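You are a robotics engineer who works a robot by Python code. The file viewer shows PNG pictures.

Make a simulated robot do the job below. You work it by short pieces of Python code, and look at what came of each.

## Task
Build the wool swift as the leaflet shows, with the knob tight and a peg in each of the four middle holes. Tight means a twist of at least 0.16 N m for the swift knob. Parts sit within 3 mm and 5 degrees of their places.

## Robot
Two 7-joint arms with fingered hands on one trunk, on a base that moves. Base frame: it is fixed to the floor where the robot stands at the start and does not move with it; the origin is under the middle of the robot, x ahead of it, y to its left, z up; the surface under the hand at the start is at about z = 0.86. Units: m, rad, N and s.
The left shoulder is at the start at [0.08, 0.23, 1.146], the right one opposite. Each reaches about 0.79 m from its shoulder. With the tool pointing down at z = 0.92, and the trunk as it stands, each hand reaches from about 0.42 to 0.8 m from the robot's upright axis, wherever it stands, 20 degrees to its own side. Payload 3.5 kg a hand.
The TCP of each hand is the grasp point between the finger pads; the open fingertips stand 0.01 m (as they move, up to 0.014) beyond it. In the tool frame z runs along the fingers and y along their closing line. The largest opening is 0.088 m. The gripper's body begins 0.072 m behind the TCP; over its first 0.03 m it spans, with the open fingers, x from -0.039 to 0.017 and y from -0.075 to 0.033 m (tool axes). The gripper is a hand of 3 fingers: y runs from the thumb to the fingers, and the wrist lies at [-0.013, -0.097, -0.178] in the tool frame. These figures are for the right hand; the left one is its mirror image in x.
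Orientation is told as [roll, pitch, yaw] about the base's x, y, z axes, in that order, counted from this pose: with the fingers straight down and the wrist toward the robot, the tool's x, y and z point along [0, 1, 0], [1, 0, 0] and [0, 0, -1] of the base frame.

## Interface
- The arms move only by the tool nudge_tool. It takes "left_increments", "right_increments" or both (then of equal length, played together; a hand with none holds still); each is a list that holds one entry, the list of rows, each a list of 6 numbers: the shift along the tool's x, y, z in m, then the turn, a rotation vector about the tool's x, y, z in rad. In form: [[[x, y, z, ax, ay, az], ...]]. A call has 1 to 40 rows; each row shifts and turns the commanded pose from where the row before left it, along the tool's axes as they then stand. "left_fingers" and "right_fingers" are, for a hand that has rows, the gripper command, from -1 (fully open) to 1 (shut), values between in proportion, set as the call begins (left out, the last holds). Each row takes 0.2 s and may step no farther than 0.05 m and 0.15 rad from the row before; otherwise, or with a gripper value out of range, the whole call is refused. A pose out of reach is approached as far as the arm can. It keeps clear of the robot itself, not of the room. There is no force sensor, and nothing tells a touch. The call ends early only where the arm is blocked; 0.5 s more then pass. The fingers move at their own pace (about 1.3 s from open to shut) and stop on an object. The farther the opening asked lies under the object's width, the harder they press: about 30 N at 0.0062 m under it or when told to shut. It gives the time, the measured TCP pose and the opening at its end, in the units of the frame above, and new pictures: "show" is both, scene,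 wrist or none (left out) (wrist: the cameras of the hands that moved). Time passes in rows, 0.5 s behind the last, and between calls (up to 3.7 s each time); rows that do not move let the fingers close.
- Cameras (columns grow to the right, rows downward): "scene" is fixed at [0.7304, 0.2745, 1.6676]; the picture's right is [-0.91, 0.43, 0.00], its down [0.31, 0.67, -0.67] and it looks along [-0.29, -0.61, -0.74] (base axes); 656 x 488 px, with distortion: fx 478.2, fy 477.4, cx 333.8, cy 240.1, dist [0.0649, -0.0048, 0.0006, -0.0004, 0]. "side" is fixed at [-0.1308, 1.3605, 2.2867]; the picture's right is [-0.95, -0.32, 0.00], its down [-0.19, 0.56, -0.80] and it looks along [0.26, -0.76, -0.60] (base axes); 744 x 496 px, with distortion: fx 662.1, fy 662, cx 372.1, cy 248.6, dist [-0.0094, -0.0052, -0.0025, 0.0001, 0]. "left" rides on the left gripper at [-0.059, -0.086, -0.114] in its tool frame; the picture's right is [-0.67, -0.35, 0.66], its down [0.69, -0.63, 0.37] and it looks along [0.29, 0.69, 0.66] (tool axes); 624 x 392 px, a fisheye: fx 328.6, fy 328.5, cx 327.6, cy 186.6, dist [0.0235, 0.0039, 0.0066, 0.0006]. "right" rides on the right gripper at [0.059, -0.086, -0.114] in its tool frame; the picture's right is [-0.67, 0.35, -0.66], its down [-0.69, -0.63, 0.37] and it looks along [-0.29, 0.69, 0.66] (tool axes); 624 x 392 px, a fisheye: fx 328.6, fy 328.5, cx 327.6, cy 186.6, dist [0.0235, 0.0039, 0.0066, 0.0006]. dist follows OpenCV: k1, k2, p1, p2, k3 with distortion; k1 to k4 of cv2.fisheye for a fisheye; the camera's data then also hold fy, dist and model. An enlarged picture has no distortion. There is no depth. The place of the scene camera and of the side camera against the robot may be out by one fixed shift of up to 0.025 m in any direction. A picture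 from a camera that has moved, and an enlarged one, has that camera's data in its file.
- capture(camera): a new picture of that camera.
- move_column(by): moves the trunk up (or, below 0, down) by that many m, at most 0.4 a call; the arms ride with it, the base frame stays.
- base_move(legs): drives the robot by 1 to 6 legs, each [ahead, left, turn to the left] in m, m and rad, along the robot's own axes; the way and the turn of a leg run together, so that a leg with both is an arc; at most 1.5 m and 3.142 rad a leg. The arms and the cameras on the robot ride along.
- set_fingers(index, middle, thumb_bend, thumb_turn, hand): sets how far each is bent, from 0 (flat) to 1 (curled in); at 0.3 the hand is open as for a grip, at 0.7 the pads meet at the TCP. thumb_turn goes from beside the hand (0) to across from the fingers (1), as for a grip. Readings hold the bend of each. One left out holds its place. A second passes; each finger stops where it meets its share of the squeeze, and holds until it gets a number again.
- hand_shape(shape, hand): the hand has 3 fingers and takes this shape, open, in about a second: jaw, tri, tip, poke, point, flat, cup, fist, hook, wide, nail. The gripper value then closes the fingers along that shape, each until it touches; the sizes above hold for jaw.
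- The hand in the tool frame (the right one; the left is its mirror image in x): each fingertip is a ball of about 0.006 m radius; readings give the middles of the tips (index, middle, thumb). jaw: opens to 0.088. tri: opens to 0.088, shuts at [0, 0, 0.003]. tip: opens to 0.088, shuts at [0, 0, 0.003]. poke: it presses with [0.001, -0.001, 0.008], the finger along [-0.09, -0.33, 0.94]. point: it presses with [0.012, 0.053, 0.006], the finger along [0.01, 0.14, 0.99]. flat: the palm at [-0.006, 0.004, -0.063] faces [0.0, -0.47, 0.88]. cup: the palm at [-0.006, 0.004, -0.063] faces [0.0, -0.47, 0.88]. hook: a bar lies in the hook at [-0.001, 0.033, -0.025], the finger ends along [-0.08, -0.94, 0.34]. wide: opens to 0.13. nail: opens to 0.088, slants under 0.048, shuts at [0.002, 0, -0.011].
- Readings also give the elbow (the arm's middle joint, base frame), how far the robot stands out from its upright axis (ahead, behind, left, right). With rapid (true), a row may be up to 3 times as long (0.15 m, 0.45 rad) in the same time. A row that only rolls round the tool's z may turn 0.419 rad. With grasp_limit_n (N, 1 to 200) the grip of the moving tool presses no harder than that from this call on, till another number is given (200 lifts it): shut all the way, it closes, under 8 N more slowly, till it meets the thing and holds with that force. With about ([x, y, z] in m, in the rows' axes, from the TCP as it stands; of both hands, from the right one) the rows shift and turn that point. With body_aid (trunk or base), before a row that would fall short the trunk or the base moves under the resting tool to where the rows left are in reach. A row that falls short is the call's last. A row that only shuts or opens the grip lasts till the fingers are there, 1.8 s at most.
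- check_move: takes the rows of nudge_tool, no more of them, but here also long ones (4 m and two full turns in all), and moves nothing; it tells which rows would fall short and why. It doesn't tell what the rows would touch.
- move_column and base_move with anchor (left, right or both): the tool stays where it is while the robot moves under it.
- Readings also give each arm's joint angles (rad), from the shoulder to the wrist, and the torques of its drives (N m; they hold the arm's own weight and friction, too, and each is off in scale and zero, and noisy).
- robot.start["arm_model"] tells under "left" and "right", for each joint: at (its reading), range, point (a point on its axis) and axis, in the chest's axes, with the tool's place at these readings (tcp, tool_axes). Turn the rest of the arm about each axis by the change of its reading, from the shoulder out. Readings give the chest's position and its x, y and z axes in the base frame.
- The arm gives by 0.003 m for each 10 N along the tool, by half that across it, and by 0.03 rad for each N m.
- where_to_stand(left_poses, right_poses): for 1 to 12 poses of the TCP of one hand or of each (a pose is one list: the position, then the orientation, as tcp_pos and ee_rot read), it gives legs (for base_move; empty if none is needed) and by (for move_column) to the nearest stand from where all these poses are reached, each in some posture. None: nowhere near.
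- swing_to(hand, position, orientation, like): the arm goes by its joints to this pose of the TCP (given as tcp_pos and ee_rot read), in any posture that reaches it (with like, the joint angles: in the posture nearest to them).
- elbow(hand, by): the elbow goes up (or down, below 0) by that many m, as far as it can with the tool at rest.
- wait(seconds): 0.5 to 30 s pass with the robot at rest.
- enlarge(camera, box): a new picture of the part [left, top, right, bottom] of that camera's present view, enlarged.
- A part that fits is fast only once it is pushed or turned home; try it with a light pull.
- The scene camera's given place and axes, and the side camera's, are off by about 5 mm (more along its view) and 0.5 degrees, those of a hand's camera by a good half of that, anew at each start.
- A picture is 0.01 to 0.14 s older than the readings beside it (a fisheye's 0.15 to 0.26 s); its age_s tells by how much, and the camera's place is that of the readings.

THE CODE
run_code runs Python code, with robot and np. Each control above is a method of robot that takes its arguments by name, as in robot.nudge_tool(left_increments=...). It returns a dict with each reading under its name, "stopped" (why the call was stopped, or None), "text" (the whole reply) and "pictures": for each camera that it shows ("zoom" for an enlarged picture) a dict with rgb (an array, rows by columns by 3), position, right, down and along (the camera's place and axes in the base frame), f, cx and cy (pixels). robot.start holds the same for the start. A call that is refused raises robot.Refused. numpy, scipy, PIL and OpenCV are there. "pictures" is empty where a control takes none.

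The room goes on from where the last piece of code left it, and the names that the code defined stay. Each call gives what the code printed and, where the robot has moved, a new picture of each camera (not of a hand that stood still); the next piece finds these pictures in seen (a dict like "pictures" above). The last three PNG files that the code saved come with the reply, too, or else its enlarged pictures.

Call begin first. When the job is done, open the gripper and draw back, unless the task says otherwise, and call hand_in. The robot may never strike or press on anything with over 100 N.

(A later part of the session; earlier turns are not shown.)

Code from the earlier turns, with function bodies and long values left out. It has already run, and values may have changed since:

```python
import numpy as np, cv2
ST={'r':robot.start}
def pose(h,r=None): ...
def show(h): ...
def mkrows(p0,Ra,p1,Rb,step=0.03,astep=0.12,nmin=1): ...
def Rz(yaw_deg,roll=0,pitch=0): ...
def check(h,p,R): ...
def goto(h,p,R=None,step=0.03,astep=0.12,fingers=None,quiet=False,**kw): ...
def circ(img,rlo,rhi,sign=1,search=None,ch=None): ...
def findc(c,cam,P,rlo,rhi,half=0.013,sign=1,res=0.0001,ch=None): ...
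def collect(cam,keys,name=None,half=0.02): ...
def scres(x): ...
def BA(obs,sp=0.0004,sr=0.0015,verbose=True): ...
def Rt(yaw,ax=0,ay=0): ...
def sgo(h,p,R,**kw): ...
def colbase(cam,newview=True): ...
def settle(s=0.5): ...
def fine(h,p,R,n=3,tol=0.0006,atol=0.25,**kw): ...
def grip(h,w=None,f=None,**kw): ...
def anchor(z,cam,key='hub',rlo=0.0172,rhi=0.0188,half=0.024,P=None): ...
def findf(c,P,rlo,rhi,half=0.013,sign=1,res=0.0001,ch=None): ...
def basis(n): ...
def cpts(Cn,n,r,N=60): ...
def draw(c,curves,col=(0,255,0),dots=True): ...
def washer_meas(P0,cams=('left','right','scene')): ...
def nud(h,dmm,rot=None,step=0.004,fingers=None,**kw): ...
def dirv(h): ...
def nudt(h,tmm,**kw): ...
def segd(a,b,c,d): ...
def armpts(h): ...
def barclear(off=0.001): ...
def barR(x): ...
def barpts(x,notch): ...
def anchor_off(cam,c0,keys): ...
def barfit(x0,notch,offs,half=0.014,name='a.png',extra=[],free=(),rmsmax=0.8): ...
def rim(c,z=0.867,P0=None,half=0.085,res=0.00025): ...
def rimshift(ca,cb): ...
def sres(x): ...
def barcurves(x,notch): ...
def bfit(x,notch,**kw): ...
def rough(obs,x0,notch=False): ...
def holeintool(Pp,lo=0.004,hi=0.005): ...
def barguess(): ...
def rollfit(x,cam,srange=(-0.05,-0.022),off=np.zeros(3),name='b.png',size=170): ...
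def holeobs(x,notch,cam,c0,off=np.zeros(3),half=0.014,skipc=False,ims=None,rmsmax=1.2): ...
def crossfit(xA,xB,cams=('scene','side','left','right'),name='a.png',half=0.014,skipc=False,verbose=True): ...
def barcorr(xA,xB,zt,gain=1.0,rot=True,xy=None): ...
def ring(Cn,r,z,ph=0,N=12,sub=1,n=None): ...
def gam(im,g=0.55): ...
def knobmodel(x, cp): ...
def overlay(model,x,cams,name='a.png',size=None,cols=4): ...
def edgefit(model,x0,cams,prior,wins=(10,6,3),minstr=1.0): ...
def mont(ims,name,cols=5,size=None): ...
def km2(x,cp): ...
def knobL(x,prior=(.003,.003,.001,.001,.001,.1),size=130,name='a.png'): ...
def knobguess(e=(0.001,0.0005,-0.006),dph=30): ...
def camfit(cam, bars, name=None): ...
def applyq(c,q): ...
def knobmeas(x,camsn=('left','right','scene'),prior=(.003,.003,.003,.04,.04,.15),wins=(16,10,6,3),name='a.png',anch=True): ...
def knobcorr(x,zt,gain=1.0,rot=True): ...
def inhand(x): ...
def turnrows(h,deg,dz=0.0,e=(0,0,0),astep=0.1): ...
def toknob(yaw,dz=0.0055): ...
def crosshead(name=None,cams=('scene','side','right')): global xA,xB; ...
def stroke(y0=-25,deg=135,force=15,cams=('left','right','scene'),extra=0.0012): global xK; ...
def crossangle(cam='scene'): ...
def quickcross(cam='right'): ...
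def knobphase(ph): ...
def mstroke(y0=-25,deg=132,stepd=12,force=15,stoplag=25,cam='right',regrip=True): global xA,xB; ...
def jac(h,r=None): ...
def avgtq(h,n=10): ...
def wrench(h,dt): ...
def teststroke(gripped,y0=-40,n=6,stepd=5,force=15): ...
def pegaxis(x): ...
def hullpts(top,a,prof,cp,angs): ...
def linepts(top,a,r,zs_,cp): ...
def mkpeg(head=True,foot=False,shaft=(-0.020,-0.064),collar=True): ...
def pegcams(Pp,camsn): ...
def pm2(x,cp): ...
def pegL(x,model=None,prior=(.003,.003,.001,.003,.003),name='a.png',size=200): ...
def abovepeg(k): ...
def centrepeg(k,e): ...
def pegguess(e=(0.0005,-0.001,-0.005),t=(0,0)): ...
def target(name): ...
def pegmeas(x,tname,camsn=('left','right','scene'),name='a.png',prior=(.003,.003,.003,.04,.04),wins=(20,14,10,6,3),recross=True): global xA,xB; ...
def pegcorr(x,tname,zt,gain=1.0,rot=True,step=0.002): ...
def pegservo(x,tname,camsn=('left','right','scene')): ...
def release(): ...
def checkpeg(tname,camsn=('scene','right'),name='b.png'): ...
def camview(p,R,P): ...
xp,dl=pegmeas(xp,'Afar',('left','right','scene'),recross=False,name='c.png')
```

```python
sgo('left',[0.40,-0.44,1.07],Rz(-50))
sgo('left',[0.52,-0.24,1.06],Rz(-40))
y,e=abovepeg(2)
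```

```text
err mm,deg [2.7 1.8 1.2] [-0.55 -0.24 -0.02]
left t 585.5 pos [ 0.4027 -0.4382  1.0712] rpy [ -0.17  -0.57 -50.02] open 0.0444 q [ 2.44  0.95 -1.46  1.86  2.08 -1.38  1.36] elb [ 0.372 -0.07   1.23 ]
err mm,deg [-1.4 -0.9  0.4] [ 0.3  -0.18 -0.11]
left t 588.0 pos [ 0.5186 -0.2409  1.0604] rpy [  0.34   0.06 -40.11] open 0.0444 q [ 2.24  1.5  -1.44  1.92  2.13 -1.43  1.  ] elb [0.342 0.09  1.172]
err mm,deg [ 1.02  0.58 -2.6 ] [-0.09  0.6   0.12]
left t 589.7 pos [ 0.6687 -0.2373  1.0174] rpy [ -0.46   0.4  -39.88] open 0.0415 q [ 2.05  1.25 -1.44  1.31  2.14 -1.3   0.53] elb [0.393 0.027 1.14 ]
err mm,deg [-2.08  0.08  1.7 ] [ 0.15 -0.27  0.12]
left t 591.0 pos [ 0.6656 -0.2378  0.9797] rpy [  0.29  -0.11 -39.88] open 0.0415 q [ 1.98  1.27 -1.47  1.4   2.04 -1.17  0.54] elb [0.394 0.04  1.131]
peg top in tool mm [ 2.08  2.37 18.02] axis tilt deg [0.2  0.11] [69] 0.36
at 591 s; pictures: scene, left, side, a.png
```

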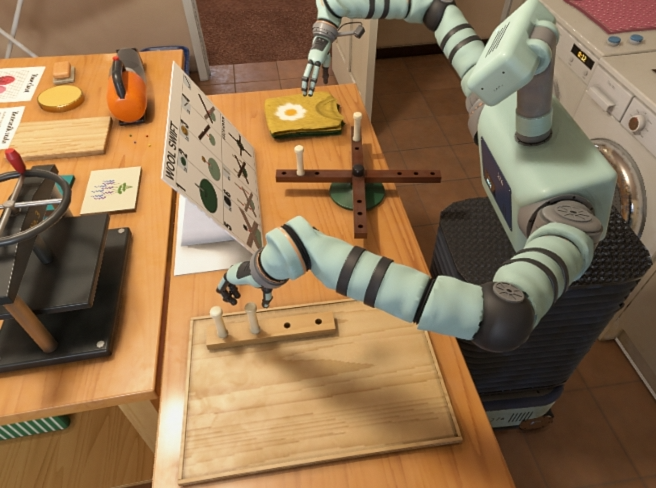

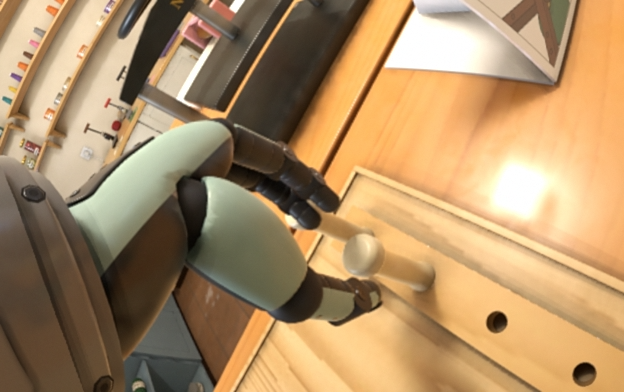

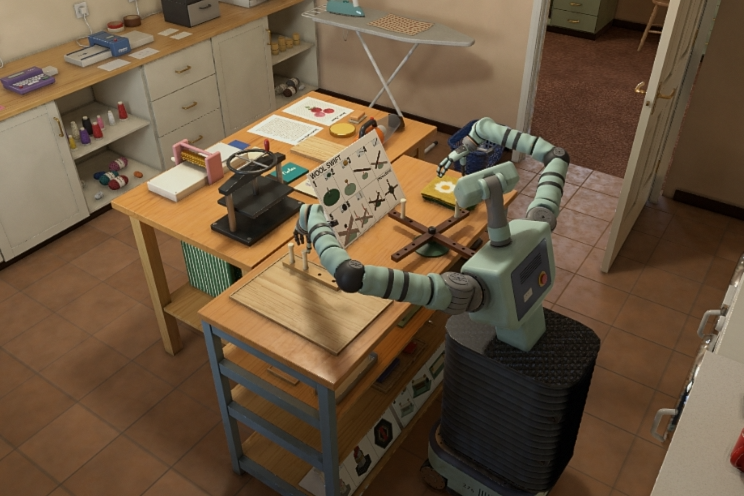

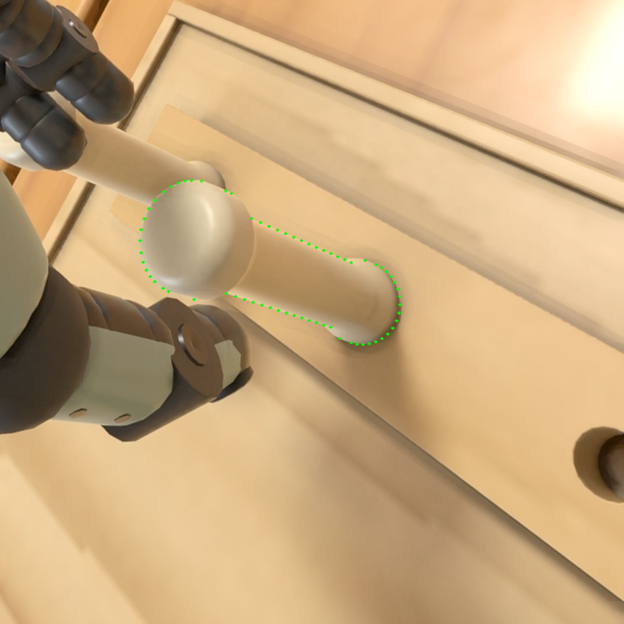

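```python
y,e=centrepeg(2,e); show('left')
```

```text
moved mm [  1.6  -1.  -23. ] to [ 0.6674 -0.2387  0.9567] [  0.29  -0.11 -39.88]
peg top in tool mm [ 1.09 -0.17 -3.88] axis tilt deg [0.17 0.08] [69] 0.42
left t 593.6 pos [ 0.6674 -0.2387  0.9567] rpy [  0.29  -0.11 -39.88] open 0.0415 q [ 1.94  1.27 -1.48  1.42  2.   -1.12  0.54] elb [0.396 0.038 1.124]
at 594 s; pictures: scene, left, side, a.png
```

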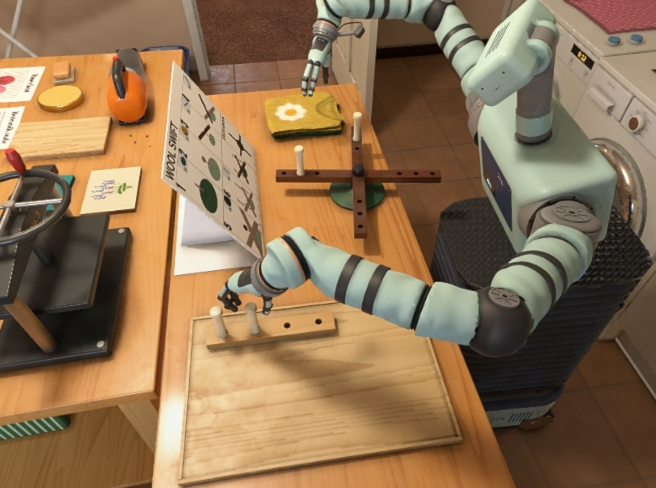

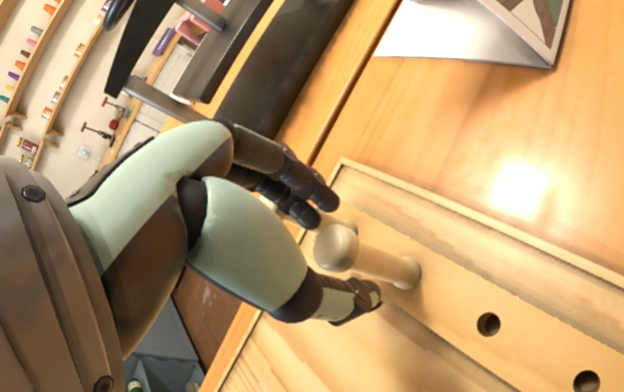

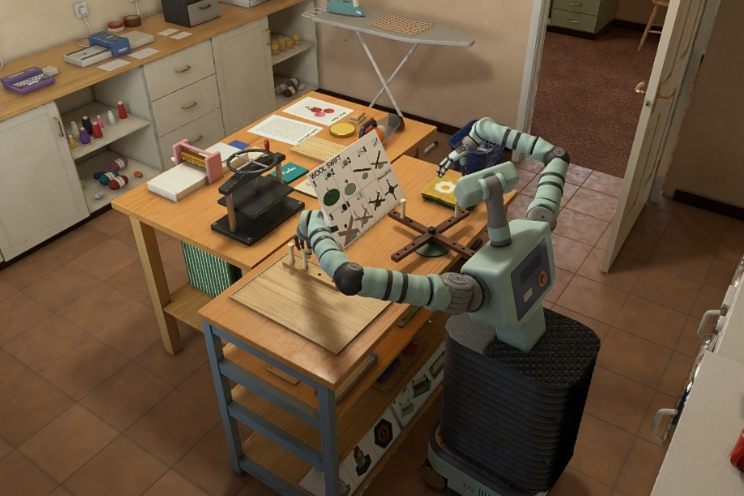

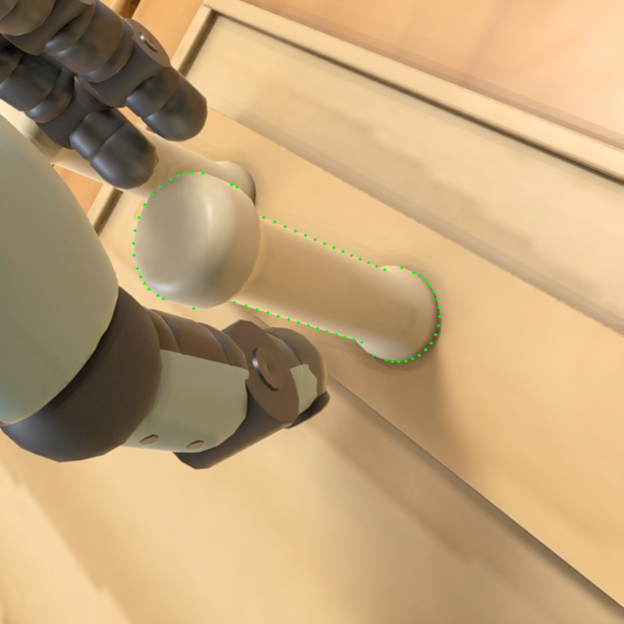

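```python
grip('left',f=1,grasp_limit_n=10); settle()
nud('left',[0,0,8],step=0.002); nud('left',[0,0,14],step=0.003); nud('left',[0,0,50],step=0.01)
y,e=pegL(pegguess(),prior=(.003,.003,.002,.08,.08)); show('left')
p,R=pose('left'); sgo('left',[p[0],p[1],1.07],Rz(-40),step=0.02)
sgo('left',[0.52,-0.22,1.07],Rz(-45))
T=target('Anear'); print(T, ST['r'].get('chest_pos'), [k for k in ST['r'].keys()])
for yaw in (-70,-85,-100,-115):
    print(yaw, check('left',np.r_[T[:2],1.06],Rz(yaw))[:200])
```

```text
open 0.0166 bend [0.64, 0.63, 0.62, 1.0] tips [[-0.0052, 0.0127, 0.0025], [0.0098, 0.0145, 0.0029], [0.0, -0.0141, 0.0016]]
moved mm [ 0.5 -0.3  8.1] to [ 0.6679 -0.239   0.9647] [  0.29  -0.11 -39.88]
moved mm [ 0.1  0.7 12. ] to [ 0.668  -0.2383  0.9767] [  0.29  -0.11 -39.88]
moved mm [-0.1  1.  53.5] to [ 0.6679 -0.2373  1.0302] [  0.29  -0.11 -39.88]
peg top in tool mm [ 0.62 -0.25 -5.62] axis tilt deg [0.54 0.6 ] [65] 0.23
left t 601.5 pos [ 0.6679 -0.2373  1.0302] rpy [  0.29  -0.11 -39.88] open 0.0163 q [ 2.05  1.24 -1.42  1.3   2.13 -1.32  0.54] elb [0.392 0.023 1.144]
err mm,deg [-1.1 -2.2 -2.2] [ 0.18 -0.23 -0.05]
left t 602.4 pos [ 0.6668 -0.2395  1.0678] rpy [  0.29  -0.06 -40.05] open 0.0158 q [ 2.17  1.22 -1.47  1.21  2.22 -1.41  0.52] elb [0.391 0.014 1.162]
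err mm,deg [-0.1  0.6  2.1] [-0.2   0.12 -0.09]
left t 604.2 pos [ 0.5199 -0.2194  1.0721] rpy [ -0.23  -0.06 -45.09] open 0.0162 q [ 2.25  1.57 -1.43  1.89  2.24 -1.43  0.82] elb [0.328 0.104 1.168]
[ 0.1781 -0.4683  0.9221] None ['stopped', 'text', 't', 'left_tcp_pos', 'left_ee_rot', 'left_opening', 'left_shape', 'left_bend', 'left_fingertips', 'left_joint angles', 'left_joint torques', 'left_elbow', 'right_tcp_pos', 'right_ee_rot', 'right_opening', 'right_shape', 'right_bend', 'right_fingertips', 'right_joint angles', 'right_joint torques', 'right_elbow', "left joints allow a turn about the tool's z of", 'trunk travel left (down, up)', 'robot x, y, heading', 'stands out', 'chest position', 'chest axes', 'pictures']
-70 left hand would fall short: row 8, 9, 10 (row 8: the arm would meet the robot's body; short by 0.027 m and 0.035 rad; the last pose is in reach with the trunk moved by 0.05 m; with body_aid the robot 
-85 left hand would fall short: row 8, 9, 10 (row 8: the arm would meet the robot's body; short by 0.006 m and 0.017 rad; the last pose is in reach with the trunk moved by 0.05 m; with body_aid the robot 
-100 left hand would fall short: row 8, 9, 10 (row 8: the arm would meet the robot's body; short by 0.006 m and 0.017 rad; the last pose is in reach with the trunk moved by 0.05 m; with body_aid the robot 
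-115 every row is in reach
left fingertips at the last pose, as now bent (base frame): [[0.169, -0.477, 1.056], [0.181, -0.483, 1.056], [0.185, -0.454, 1.057]]
at 604 s; pictures: scene, left, side, a.png
```

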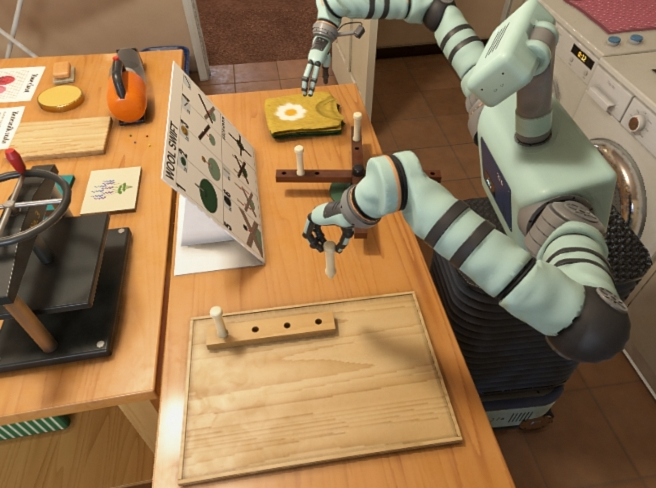

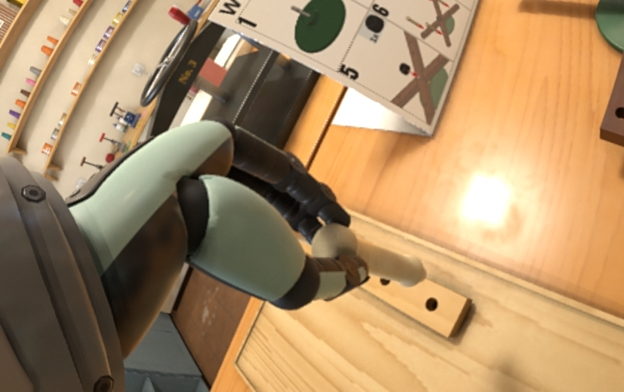

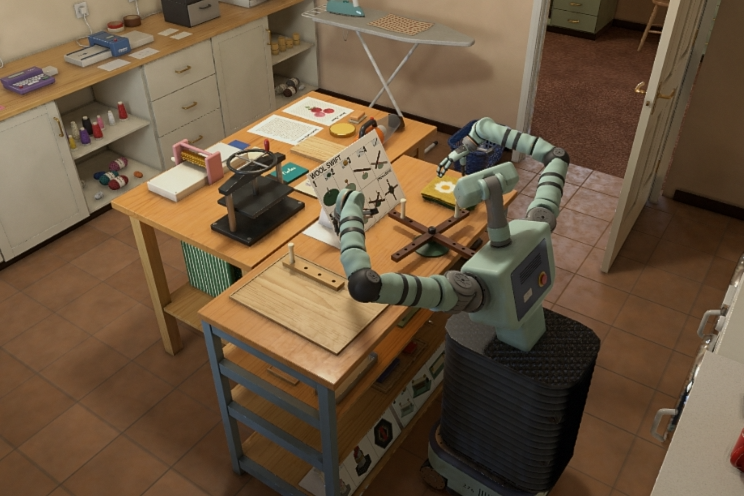

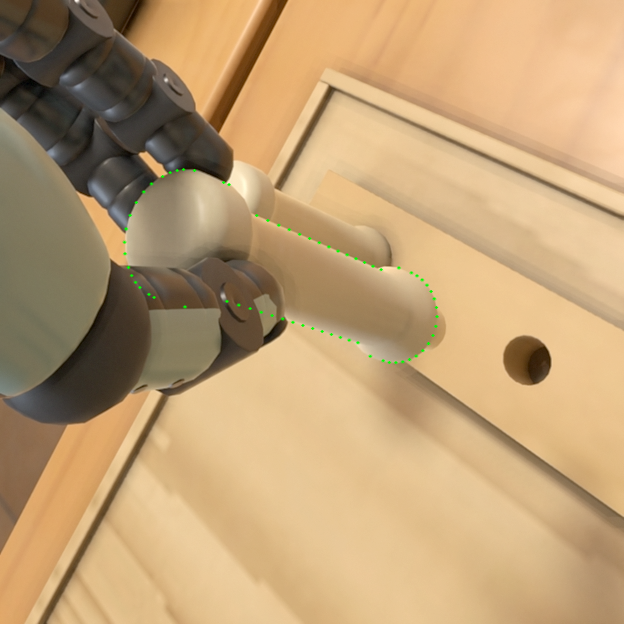

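```python
print(ST['r']['chest position'],ST['r']['chest axes'],ST['r']['stands out'])
def chkpath(h,poses):
    p0,Ra=pose(h); rows=[]
    for p,R in poses:
        p=np.array(p,float); rows+=list(mkrows(p0,Ra,p,R,0.05,0.2)); p0,Ra=p,R
    rows=[[float(v) for v in r] for r in rows]
    return robot.check_move(**{h+'_increments':[rows]})['text']
for yaw in (-105,-115,-125,-135):
    print(yaw, chkpath('left',[([0.32,-0.36,1.07],Rz(-90)),([T[0],T[1],1.06],Rz(yaw)),([T[0],T[1],0.99],Rz(yaw)),([T[0]-0.015,T[1]+0.005,0.99],Rz(yaw))])[:200])
p,R=pose('right'); print(camview(p,R,T),camview(p,R,T+[0,0,0.09]))
for p in [(0.30,-0.78,1.02),(0.2,-0.78,1.02),(0.12,-0.74,1.02)]:
  for yaw in (40,55,70):
    for ax in (-10,5):
        R=Rt(yaw,ax,0); a,d=camview(p,R,T); b,_=camview(p,R,T+[0,0,0.09])
        print(p,yaw,ax,a.round(),b.round(),round(d,3),check('right',np.array(p),R)[:100].replace('\n',' '))
```

```text
[-0.0007, -0.2854, 1.0346] [[0.907, -0.3036, -0.2917], [0.3174, 0.9483, 0.0001], [0.2766, -0.0927, 0.9565]] [0.581, 0.263, 0.546, 0.58]
-105 left hand would fall short: row 8, 9, 10 (row 8: the arm would meet the robot's body; short by 0.028 m and 0.035 rad; another posture of the arm reaches the last pose; with body_aid the robot looks fo
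-115 every row is in reach
left fingertips at the last pose, as now bent (base frame): [[0.154, -0.472, 0.986], [0.166, -0.479, 0.986], [0.17, -0.449, 0.987]]
-125 every row is in reach
left fingertips at the last pose, as now bent (base frame): [[0.152, -0.47, 0.986], [0.163, -0.479, 0.986], [0.172, -0.451, 0.987]]
-135 every row is in reach
left fingertips at the last pose, as now bent (base frame): [[0.151, -0.468, 0.986], [0.161, -0.479, 0.986], [0.174, -0.452, 0.987]]
(array([ 59.5609, -26.2702]), np.float64(0.3851721818607616)) (array([  96.1868, -106.9163]), np.float64(0.3484942306752925))
(0.3, -0.78, 1.02) 40 -10 [ 58. -22.] [  94. -102.] 0.387 every row is in reach right fingertips at the last pose, as now bent (base frame): [[0.335, -0.745, 
(0.3, -0.78, 1.02) 40 5 [ 85. -50.] [ 108. -129.] 0.385 every row is in reach right fingertips at the last pose, as now bent (base frame): [[0.335, -0.745, 
(0.3, -0.78, 1.02) 55 -10 [129. -13.] [170. -80.] 0.413 right hand would fall short: row 1, 2 (row 1: joint 1, 5 at its end (1 is at the shoulder); short by
(0.3, -0.78, 1.02) 55 5 [162. -50.] [ 196. -119.] 0.405 every row is in reach right fingertips at the last pose, as now bent (base frame): [[0.325, -0.737, 
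(0.3, -0.78, 1.02) 70 -10 [192.   9.] [236. -47.] 0.437 right hand would fall short: row 1, 2, 3, 4 (row 1: joint 1, 5 at its end (1 is at the shoulder); sh
(0.3, -0.78, 1.02) 70 5 [232. -33.] [273. -91.] 0.426 right hand would fall short: row 1, 2, 3, 4, 5 (row 1: joint 1, 5 at its end (1 is at the shoulder);
(0.2, -0.78, 1.02) 40 -10 [141.   1.] [184. -67.] 0.398 right hand would fall short: row 2 (row 2: joint 1, 5 at its end (1 is at the shoulder); short by 0.
(0.2, -0.78, 1.02) 40 5 [174. -37.] [ 211. -106.] 0.391 every row is in reach right fingertips at the last pose, as now bent (base frame): [[0.235, -0.745, 
(0.2, -0.78, 1.02) 55 -10 [201.  23.] [247. -34.] 0.422 right hand would fall short: row 1, 2, 3 (row 1: joint 1, 5 at its end (1 is at the shoulder); short
(0.2, -0.78, 1.02) 55 5 [240. -19.] [284. -77.] 0.41 right hand would fall short: row 2 (row 2: joint 1, 5 at its end (1 is at the shoulder); short by 0.
(0.2, -0.78, 1.02) 70 -10 [254.  54.] [301.   5.] 0.441 right hand would fall short: row 1, 2, 3, 4 (row 1: joint 1, 5 at its end (1 is at the shoulder); sh
(0.2, -0.78, 1.02) 70 5 [298.  11.] [346. -38.] 0.428 right hand would fall short: row 1, 2, 3, 4, 5 (row 1: joint 1, 5 at its end (1 is at the shoulder);
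(0.12, -0.74, 1.02) 40 -10 [204.  41.] [253. -19.] 0.394 right hand would fall short: row 5 (row 5: joint 5 at its end (1 is at the shoulder); short by 0.02 
(0.12, -0.74, 1.02) 40 5 [243.   0.] [289. -60.] 0.384 every row is in reach right fingertips at the last pose, as now bent (base frame): [[0.156, -0.705, 
(0.12, -0.74, 1.02) 55 -10 [254.  70.] [305.  18.] 0.413 right hand would fall short: row 1, 2, 5 (row 1: joint 1, 5 at its end (1 is at the shoulder); short
(0.12, -0.74, 1.02) 55 5 [297.  29.] [348. -22.] 0.4 right hand would fall short: row 3, 5 (row 3: joint 1, 5 at its end (1 is at the shoulder); short by
(0.12, -0.74, 1.02) 70 -10 [298. 105.] [350.  60.] 0.427 right hand would fall short: row 1, 2, 3, 5 (row 1: joint 1, 5 at its end (1 is at the shoulder); sh
(0.12, -0.74, 1.02) 70 5 [343.  65.] [398.  23.] 0.414 right hand would fall short: row 1, 2, 4, 5 (row 1: joint 1, 5 at its end (1 is at the shoulder); sh
at 604 s; pictures: scene, side
```

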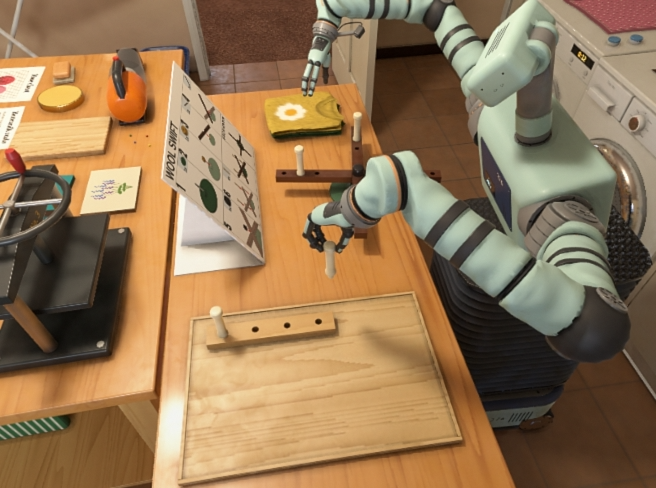

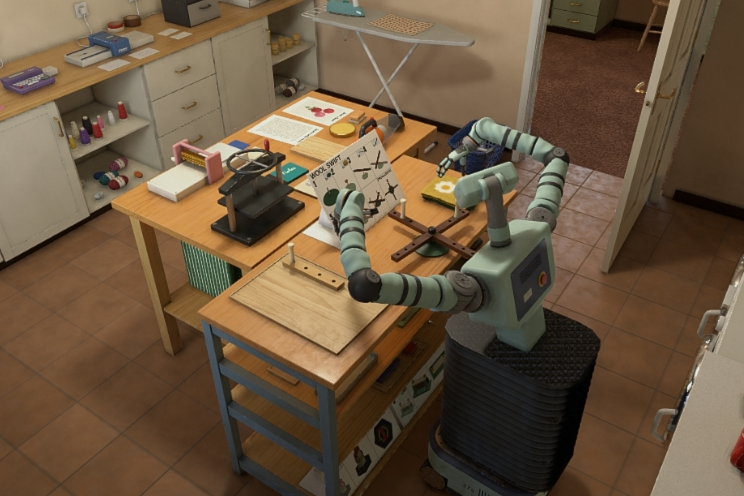

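```python
rng=np.random.default_rng(1); res=[]
for i in range(4000):
    p=np.array([rng.uniform(0.04,0.2),rng.uniform(-0.8,-0.7),rng.uniform(1.0,1.08)])
    yaw,ax,ay=rng.uniform(0,50),rng.uniform(-25,25),rng.uniform(0,60)
    R=Rt(yaw,ax,ay); a,d=camview(p,R,T); b,_=camview(p,R,T+[0,0,0.085])
    ok=lambda u:(40<u[0]<330 and 30<u[1]<150) or (330<=u[0]<500 and 30<u[1]<110)
    if ok(a) and ok(b) and np.hypot(*(p[:2]-[0.245,-0.654]))>0.14: res.append((d,p,yaw,ax,ay,a,b))
print(len(res)); res.sort(key=lambda r:r[0]); n=0
for r in res[:150]:
    t=chkpath('right',[([0.2,-0.80,1.05],Rt(30,5,10)),(r[1],Rt(*r[2:5]))])
    if t.startswith('every'):
        print(round(r[0],3),r[1].round(3),np.round(r[2:5]),r[5].round(),r[6].round()); n+=1
        if n>12: break
```

```text
801
at 604 s; pictures: scene, side
```

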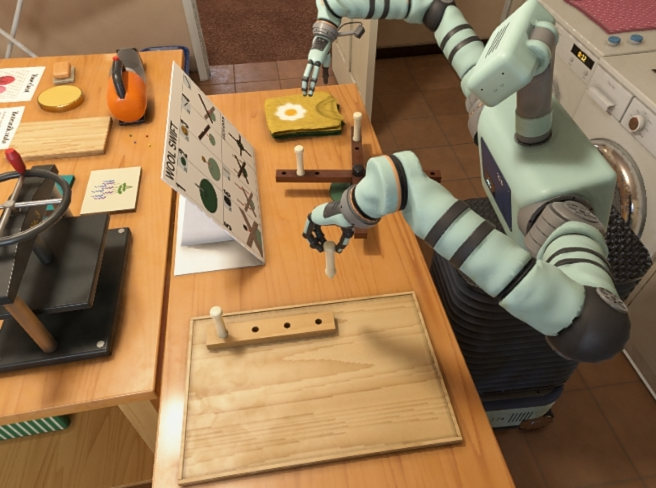

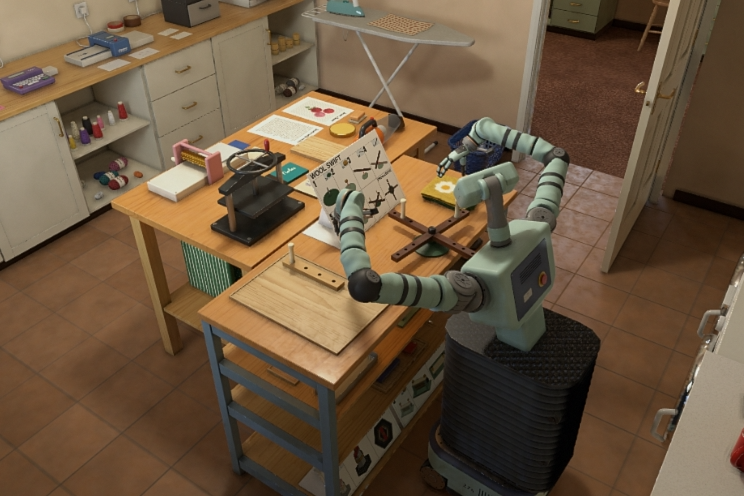

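```python
print(chkpath('right',[([0.2,-0.80,1.05],Rt(30,5,10))])[:300])
for r in res[:6]+res[300:306]:
    t=chkpath('right',[([0.14,-0.80,1.04],Rt(25,10,0)),(r[1],Rt(*r[2:5]))])
    print(round(r[0],3),r[1].round(3),np.round(r[2:5]),r[5].round(),r[6].round(),t[:220].replace('\n',' '))
print(robot.start['arm_model']['right']['range']); show('right')
```

```text
right hand would fall short: row 3 (row 3: joint 1, 5 at its end (1 is at the shoulder); short by 0.037 m and 0.122 rad; another posture of the arm reaches the last pose; with body_aid the robot looks for a place from which the rows are in reach)
right fingertips at the last pose, as now bent (base 
0.358 [ 0.115 -0.707  1.077] [  4. -19.   3.] [ 44. 113.] [69. 38.] every row is in reach right fingertips at the last pose, as now bent (base frame): [[0.163, -0.699, 1.09], [0.165, -0.712, 1.089], [0.07, -0.709, 1.058]]
0.362 [ 0.113 -0.724  1.019] [  2. -15.  22.] [ 68. 133.] [72. 52.] every row is in reach right fingertips at the last pose, as now bent (base frame): [[0.162, -0.719, 1.03], [0.165, -0.732, 1.024], [0.067, -0.723, 1.004]]
0.369 [ 0.095 -0.713  1.046] [ 11. -24.   7.] [ 84. 105.] [117.  32.] every row is in reach right fingertips at the last pose, as now bent (base frame): [[0.14, -0.7, 1.063], [0.144, -0.713, 1.061], [0.051, -0.72, 1.023]]
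0.378 [ 0.081 -0.714  1.075] [  4. -23.   3.] [ 57. 105.] [88. 34.] every row is in reach right fingertips at the last pose, as now bent (base frame): [[0.128, -0.705, 1.092], [0.13, -0.719, 1.091], [0.037, -0.716, 1.054]]
0.378 [ 0.129 -0.735  1.054] [  9. -22.  15.] [ 52. 140.] [67. 63.] every row is in reach right fingertips at the last pose, as now bent (base frame): [[0.175, -0.724, 1.07], [0.179, -0.737, 1.066], [0.085, -0.739, 1.033]]
0.379 [ 0.12  -0.756  1.015] [  3. -20.  22.] [ 41. 126.] [49. 44.] every row is in reach right fingertips at the last pose, as now bent (base frame): [[0.168, -0.751, 1.03], [0.171, -0.764, 1.024], [0.075, -0.755, 0.996]]
0.438 [ 0.088 -0.723  1.07 ] [46. 18. 42.] [339.  94.] [335.  40.] right hand would fall short: row 5, 6, 7, 8, 9 (row 5: joint 1, 5 at its end (1 is at the shoulder); short by 0.009 m and 0.07 rad; another posture of the arm reaches the last pose; with body_aid the robot looks for a pl
0.438 [ 0.068 -0.726  1.039] [39.  4. 39.] [297. 110.] [298.  50.] right hand would fall short: row 5, 6, 7, 8 (row 5: joint 5 at its end (1 is at the shoulder); short by 0.013 m and 0.087 rad; another posture of the arm reaches the last pose; with body_aid the robot looks for a place f
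0.438 [ 0.09  -0.758  1.064] [ 22. -13.  14.] [139. 100.] [158.  40.] right hand would fall short: row 6, 7 (row 6: joint 5 at its end (1 is at the shoulder); short by 0.023 m and 0.157 rad; another posture of the arm reaches the last pose; with body_aid the robot looks for a place from wh
0.438 [ 0.153 -0.795  1.022] [ 6. 12. 36.] [ 99. 120.] [70. 65.] right hand would fall short: row 6, 7, 8 (row 6: joint 5 at its end (1 is at the shoulder); short by 0.004 m and 0.14 rad; another posture of the arm reaches the last pose; with body_aid the robot looks for a place from 
0.438 [ 0.059 -0.736  1.02 ] [ 35. -21.  21.] [212. 132.] [235.  72.] right hand would fall short: row 5, 6, 7, 8 (row 5: joint 5 at its end (1 is at the shoulder); short by 0.005 m and 0.035 rad; another posture of the arm reaches the last pose; with body_aid the robot looks for a place f
0.438 [ 0.098 -0.749  1.059] [ 34. -12.  12.] [184.  99.] [210.  42.] right hand would fall short: row 5, 6, 7 (row 5: joint 5 at its end (1 is at the shoulder); short by 0.005 m and 0.035 rad; another posture of the arm reaches the last pose; with body_aid the robot looks for a place from
[[-1.15192, 2.96706], [-0.40143, 2.56563], [-2.56563, 2.56563], [0.03491, 2.51327], [-2.86234, 2.86234], [-2.86234, 2.86234], [-3.00197, 3.00197]]
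right t 604.2 pos [ 0.2976 -0.7809  1.0191] rpy [-0.57 -9.57 39.65] open 0.088 q [-0.97  1.96  1.44  1.55  2.88 -1.36 -0.53] elb [-0.07  -0.804  1.129]
at 604 s; pictures: scene, side
```

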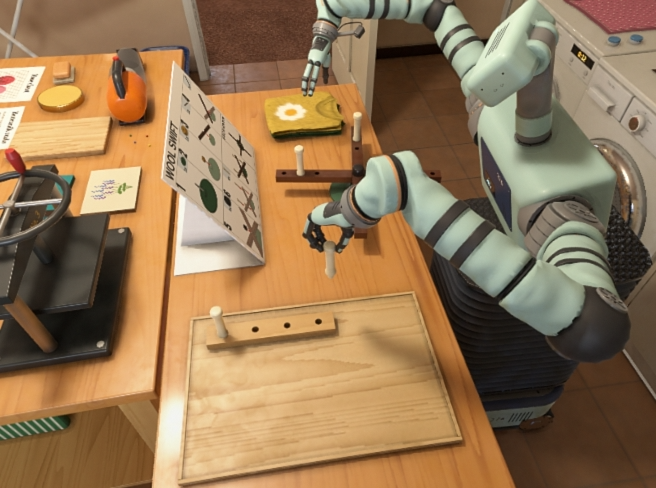

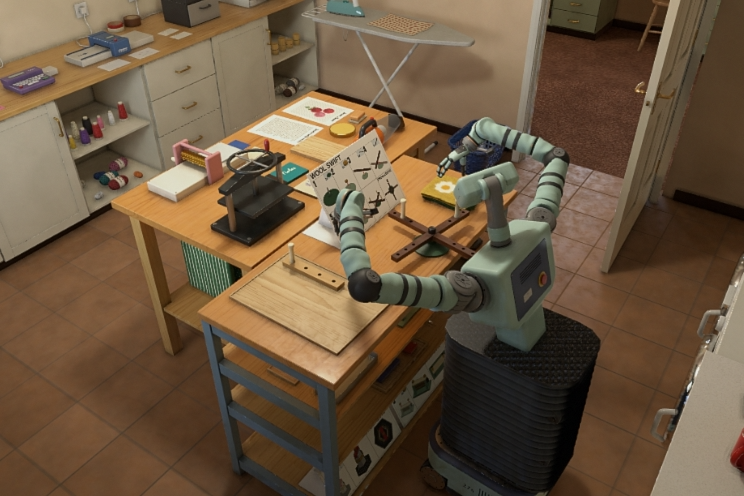

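```python
pr=np.array([0.09,-0.72,1.03]); Rr=Rt(8,-22,15)
print(camview(pr,Rr,T),camview(pr,Rr,T+[0,0,0.085]))
t=chkpath('right',[([0.14,-0.80,1.04],Rt(25,10,0)),(pr,Rr)]); print(t[:100])
if t.startswith('every'):
    goto('right',[0.14,-0.80,1.04],Rt(25,10,0)); sgo('right',pr,Rr,step=0.02)
sgo('left',[0.32,-0.36,1.07],Rz(-90))
```

```text
(array([ 86.8636, 118.0104]), np.float64(0.3742984302007745)) (array([109.1975,  41.8619]), np.float64(0.33844355962982936))
every row is in reach
right fingertips at the last pose, as now bent (base frame): [[0.136, -0.71, 1
err mm,deg [ 1.   0.3 -0.5] [-0.07 -0.25 -0.22]
right t 605.9 pos [ 0.141  -0.7997  1.0395] rpy [-0.17  9.8  24.75] open 0.088 q [-0.78  1.62  1.58  1.84  2.77 -1.97  0.2 ] elb [-0.164 -0.795  1.095]
err mm,deg [ 0.4  1.1 -0.2] [0.11 0.37 0.32]
right t 607.5 pos [ 0.0904 -0.7189  1.0298] rpy [ 15.93 -21.37   5.21] open 0.088 q [-0.62  1.02  1.56  2.28  2.74 -1.51  0.29] elb [-0.272 -0.724  0.974]
err mm,deg [-2.7 -0.7  0.2] [ 0.17 -0.11  0.1 ]
left t 609.9 pos [ 0.3173 -0.3607  1.0702] rpy [  0.11   0.17 -89.9 ] open 0.0147 q [ 2.28  1.23 -1.23  2.14  2.41 -1.24  0.61] elb [0.37  0.015 1.197]
at 610 s; pictures: scene, right, left, side
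```

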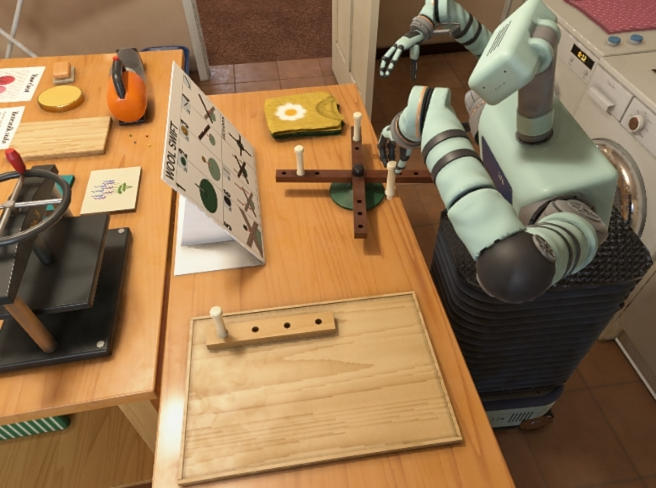

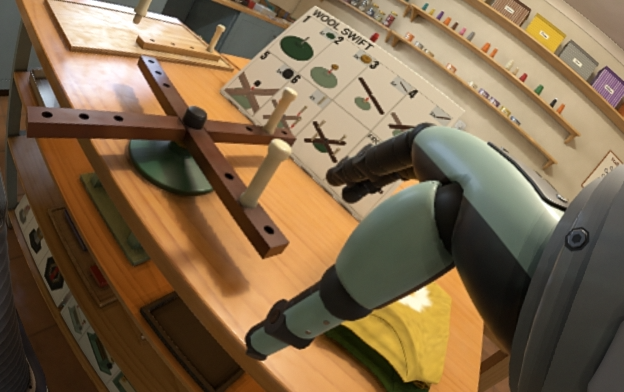

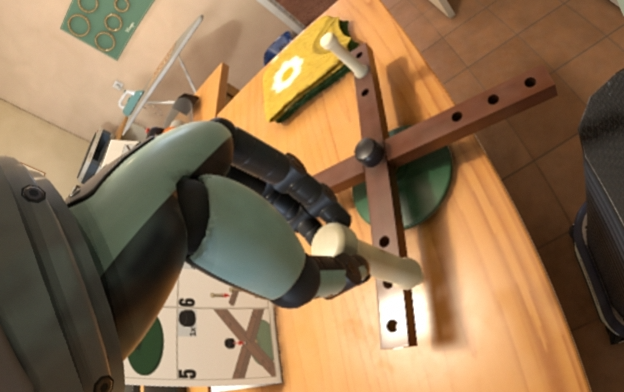

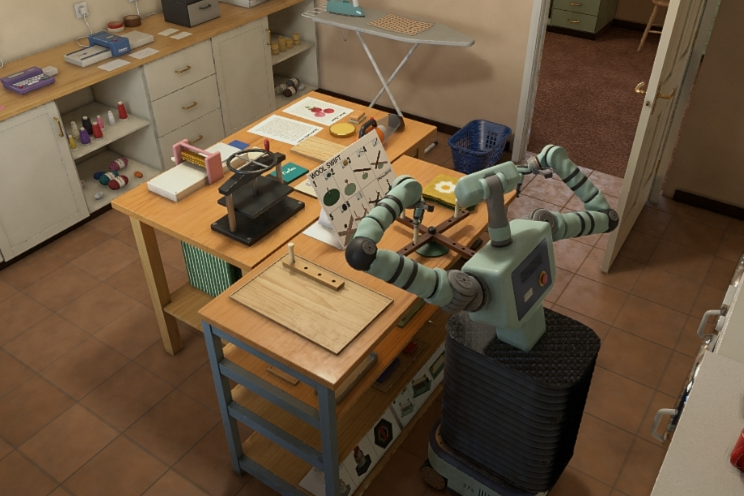

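```python
T=target('Anear')
sgo('left',[T[0],T[1],1.06],Rz(-125),step=0.02)
sgo('left',[T[0],T[1],1.027],Rz(-125),step=0.008); settle()
y,e=pegL(pegguess(),prior=(.003,.003,.002,.08,.08),name='b.png')
xp,dl=pegmeas(y,'Anear',camsn=('left','right'))
```

```text
err mm,deg [ 0.43 -1.42 -1.5 ] [ 0.2   0.28 -0.19]
left t 612.2 pos [ 0.1785 -0.4697  1.0585] rpy [  -0.34    0.   -125.19] open 0.0147 q [ 2.28  0.67 -1.12  1.94  2.46 -1.18  0.31] elb [ 0.382 -0.151  1.196]
err mm,deg [ 0.53  1.38 -0.4 ] [-0.33  0.02 -0.13]
left t 613.4 pos [ 0.1786 -0.4669  1.0266] rpy [   0.17   -0.29 -125.13] open 0.0152 q [ 2.24  0.67 -1.16  2.01  2.35 -1.11  0.33] elb [ 0.394 -0.15   1.186]
peg top in tool mm [ 1.67 -0.28 -7.13] axis tilt deg [-0.14  1.56] [67] 0.29
A [  2.74   1.72 -12.42] [-25.14   0.12  -0.  ]  B top [  2.96   1.56 -12.53] [64.79 -0.14 -0.  ] mouth [  2.97   1.58 -21.53] angle 89.92
 camfit left 3 [ 0.96 -0.82 -0.36  0.51 -0.19  0.24] rms 0.37
 camfit right 6 [ 0.34  0.6   0.53  0.17 -0.98  2.27] rms 0.33
foot rel hole mm [ 4.6   1.27 20.18] tilt [ 0.52 -0.96] [71, 64] 0.52
at 614 s; pictures: scene, left, side, b.png, c.png, a.png
```

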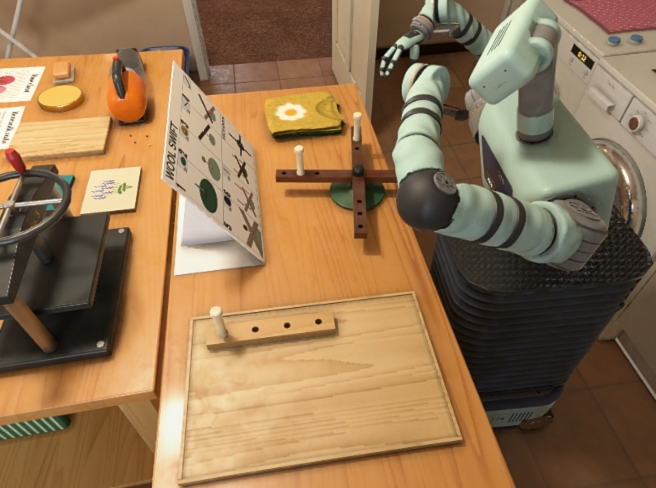

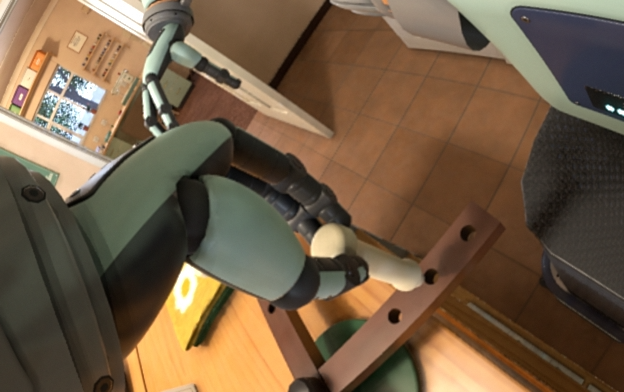

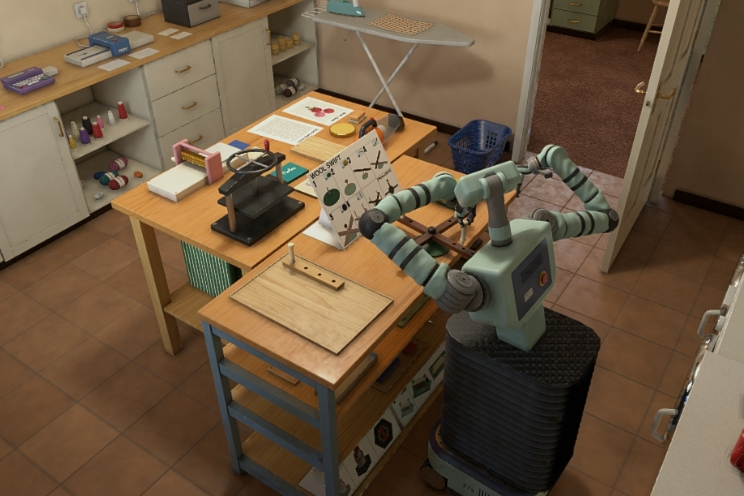

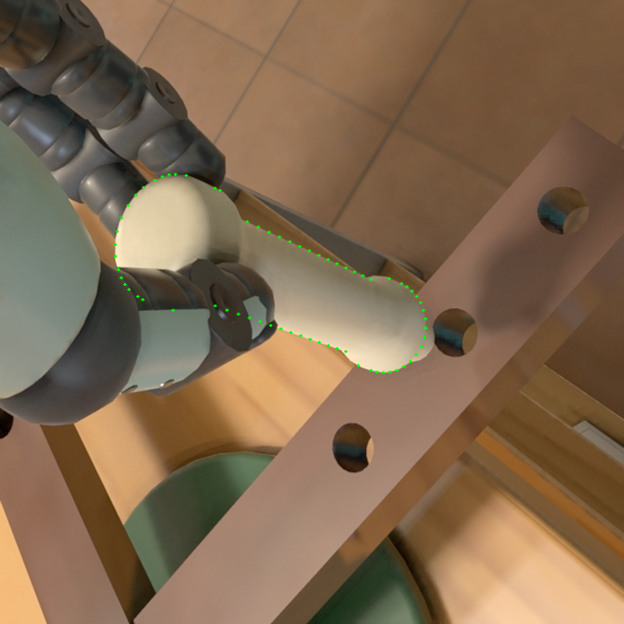

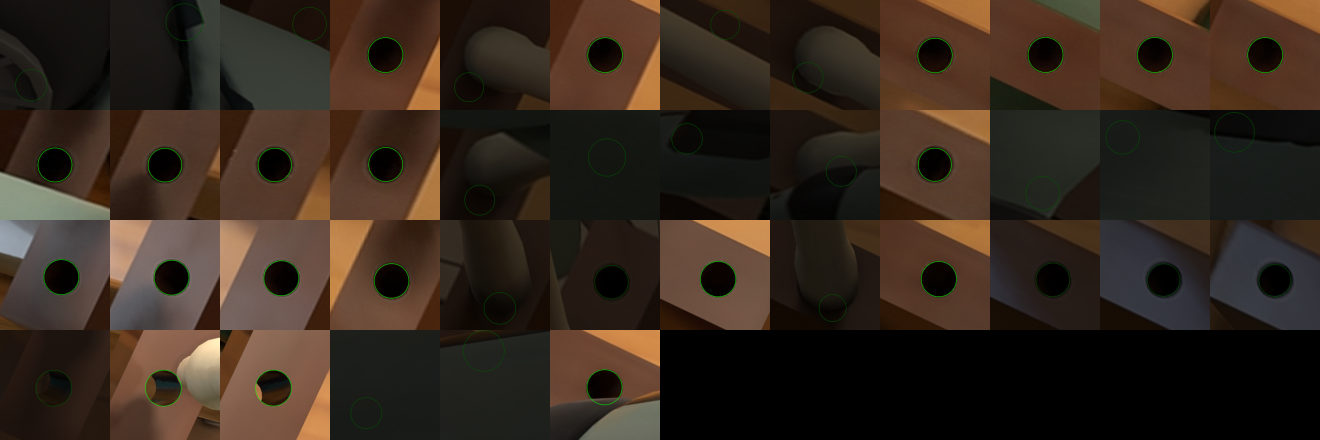

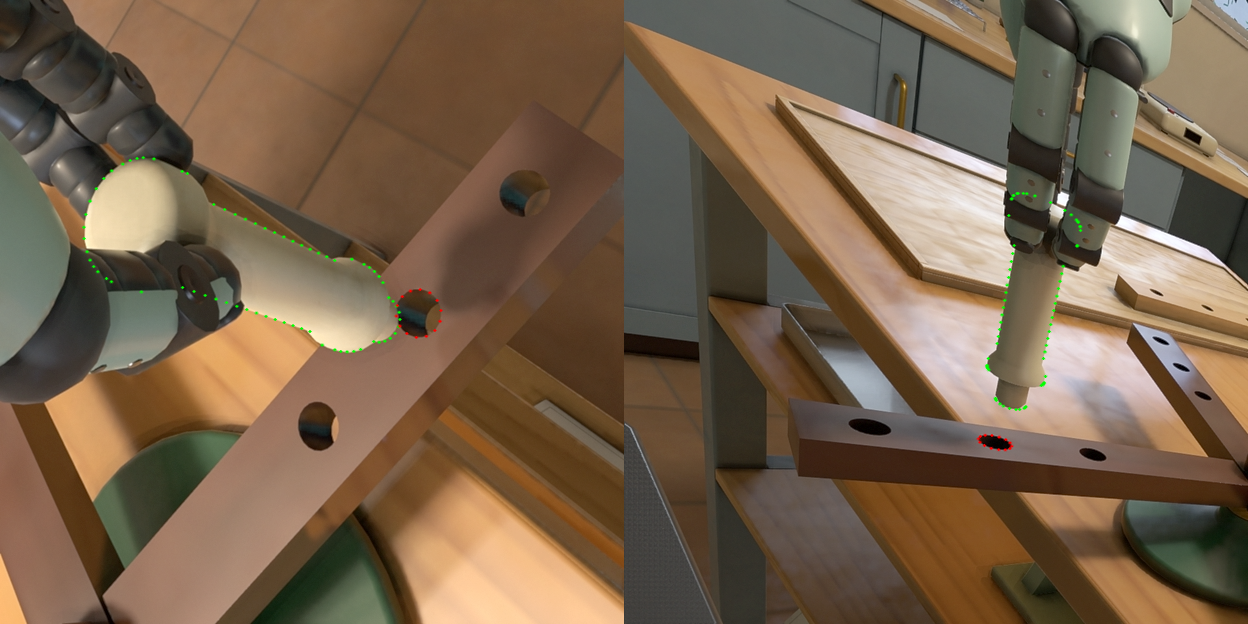

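```python
xp,dl=pegmeas(xp,'Anear',camsn=('left','right','side'),recross=False,name='b.png')
xp=pegcorr(xp,'Anear',0.008); xp,dl=pegmeas(xp,'Anear',camsn=('left','right','side'),recross=False); show('left')
```

```text
camfit left 3 [ 0.96 -0.81 -0.36  0.48 -0.2   0.22] rms 0.37
 camfit right 7 [ 0.33  0.25  0.3   1.03 -1.45  2.88] rms 0.44
foot rel hole mm [ 4.59  1.39 20.04] tilt [ 0.73 -0.89] [70, 63, 70] 0.44
cmd [ -3.29  -0.31 -11.99]
moved mm [ -4.4  -0.5 -10.2] to [ 0.1741 -0.4674  1.0164] [   0.23   -1.09 -125.25]
 camfit left 1 [ 0.94  0.55 -0.34  0.77 -0.46  0.95] rms 0.44
 camfit right 7 [ 0.36  0.27  0.31  1.01 -1.42  2.89] rms 0.45
foot rel hole mm [-1.32 -2.13  8.46] tilt [-1.37  0.8 ] [68, 63, 70] 0.54
left t 616.1 pos [ 0.1741 -0.4674  1.0164] rpy [   0.23   -1.09 -125.25] open 0.0148 q [ 2.22  0.66 -1.17  2.04  2.29 -1.07  0.34] elb [ 0.394 -0.149  1.18 ]
at 616 s; pictures: scene, left, side, b.png, a.png
```

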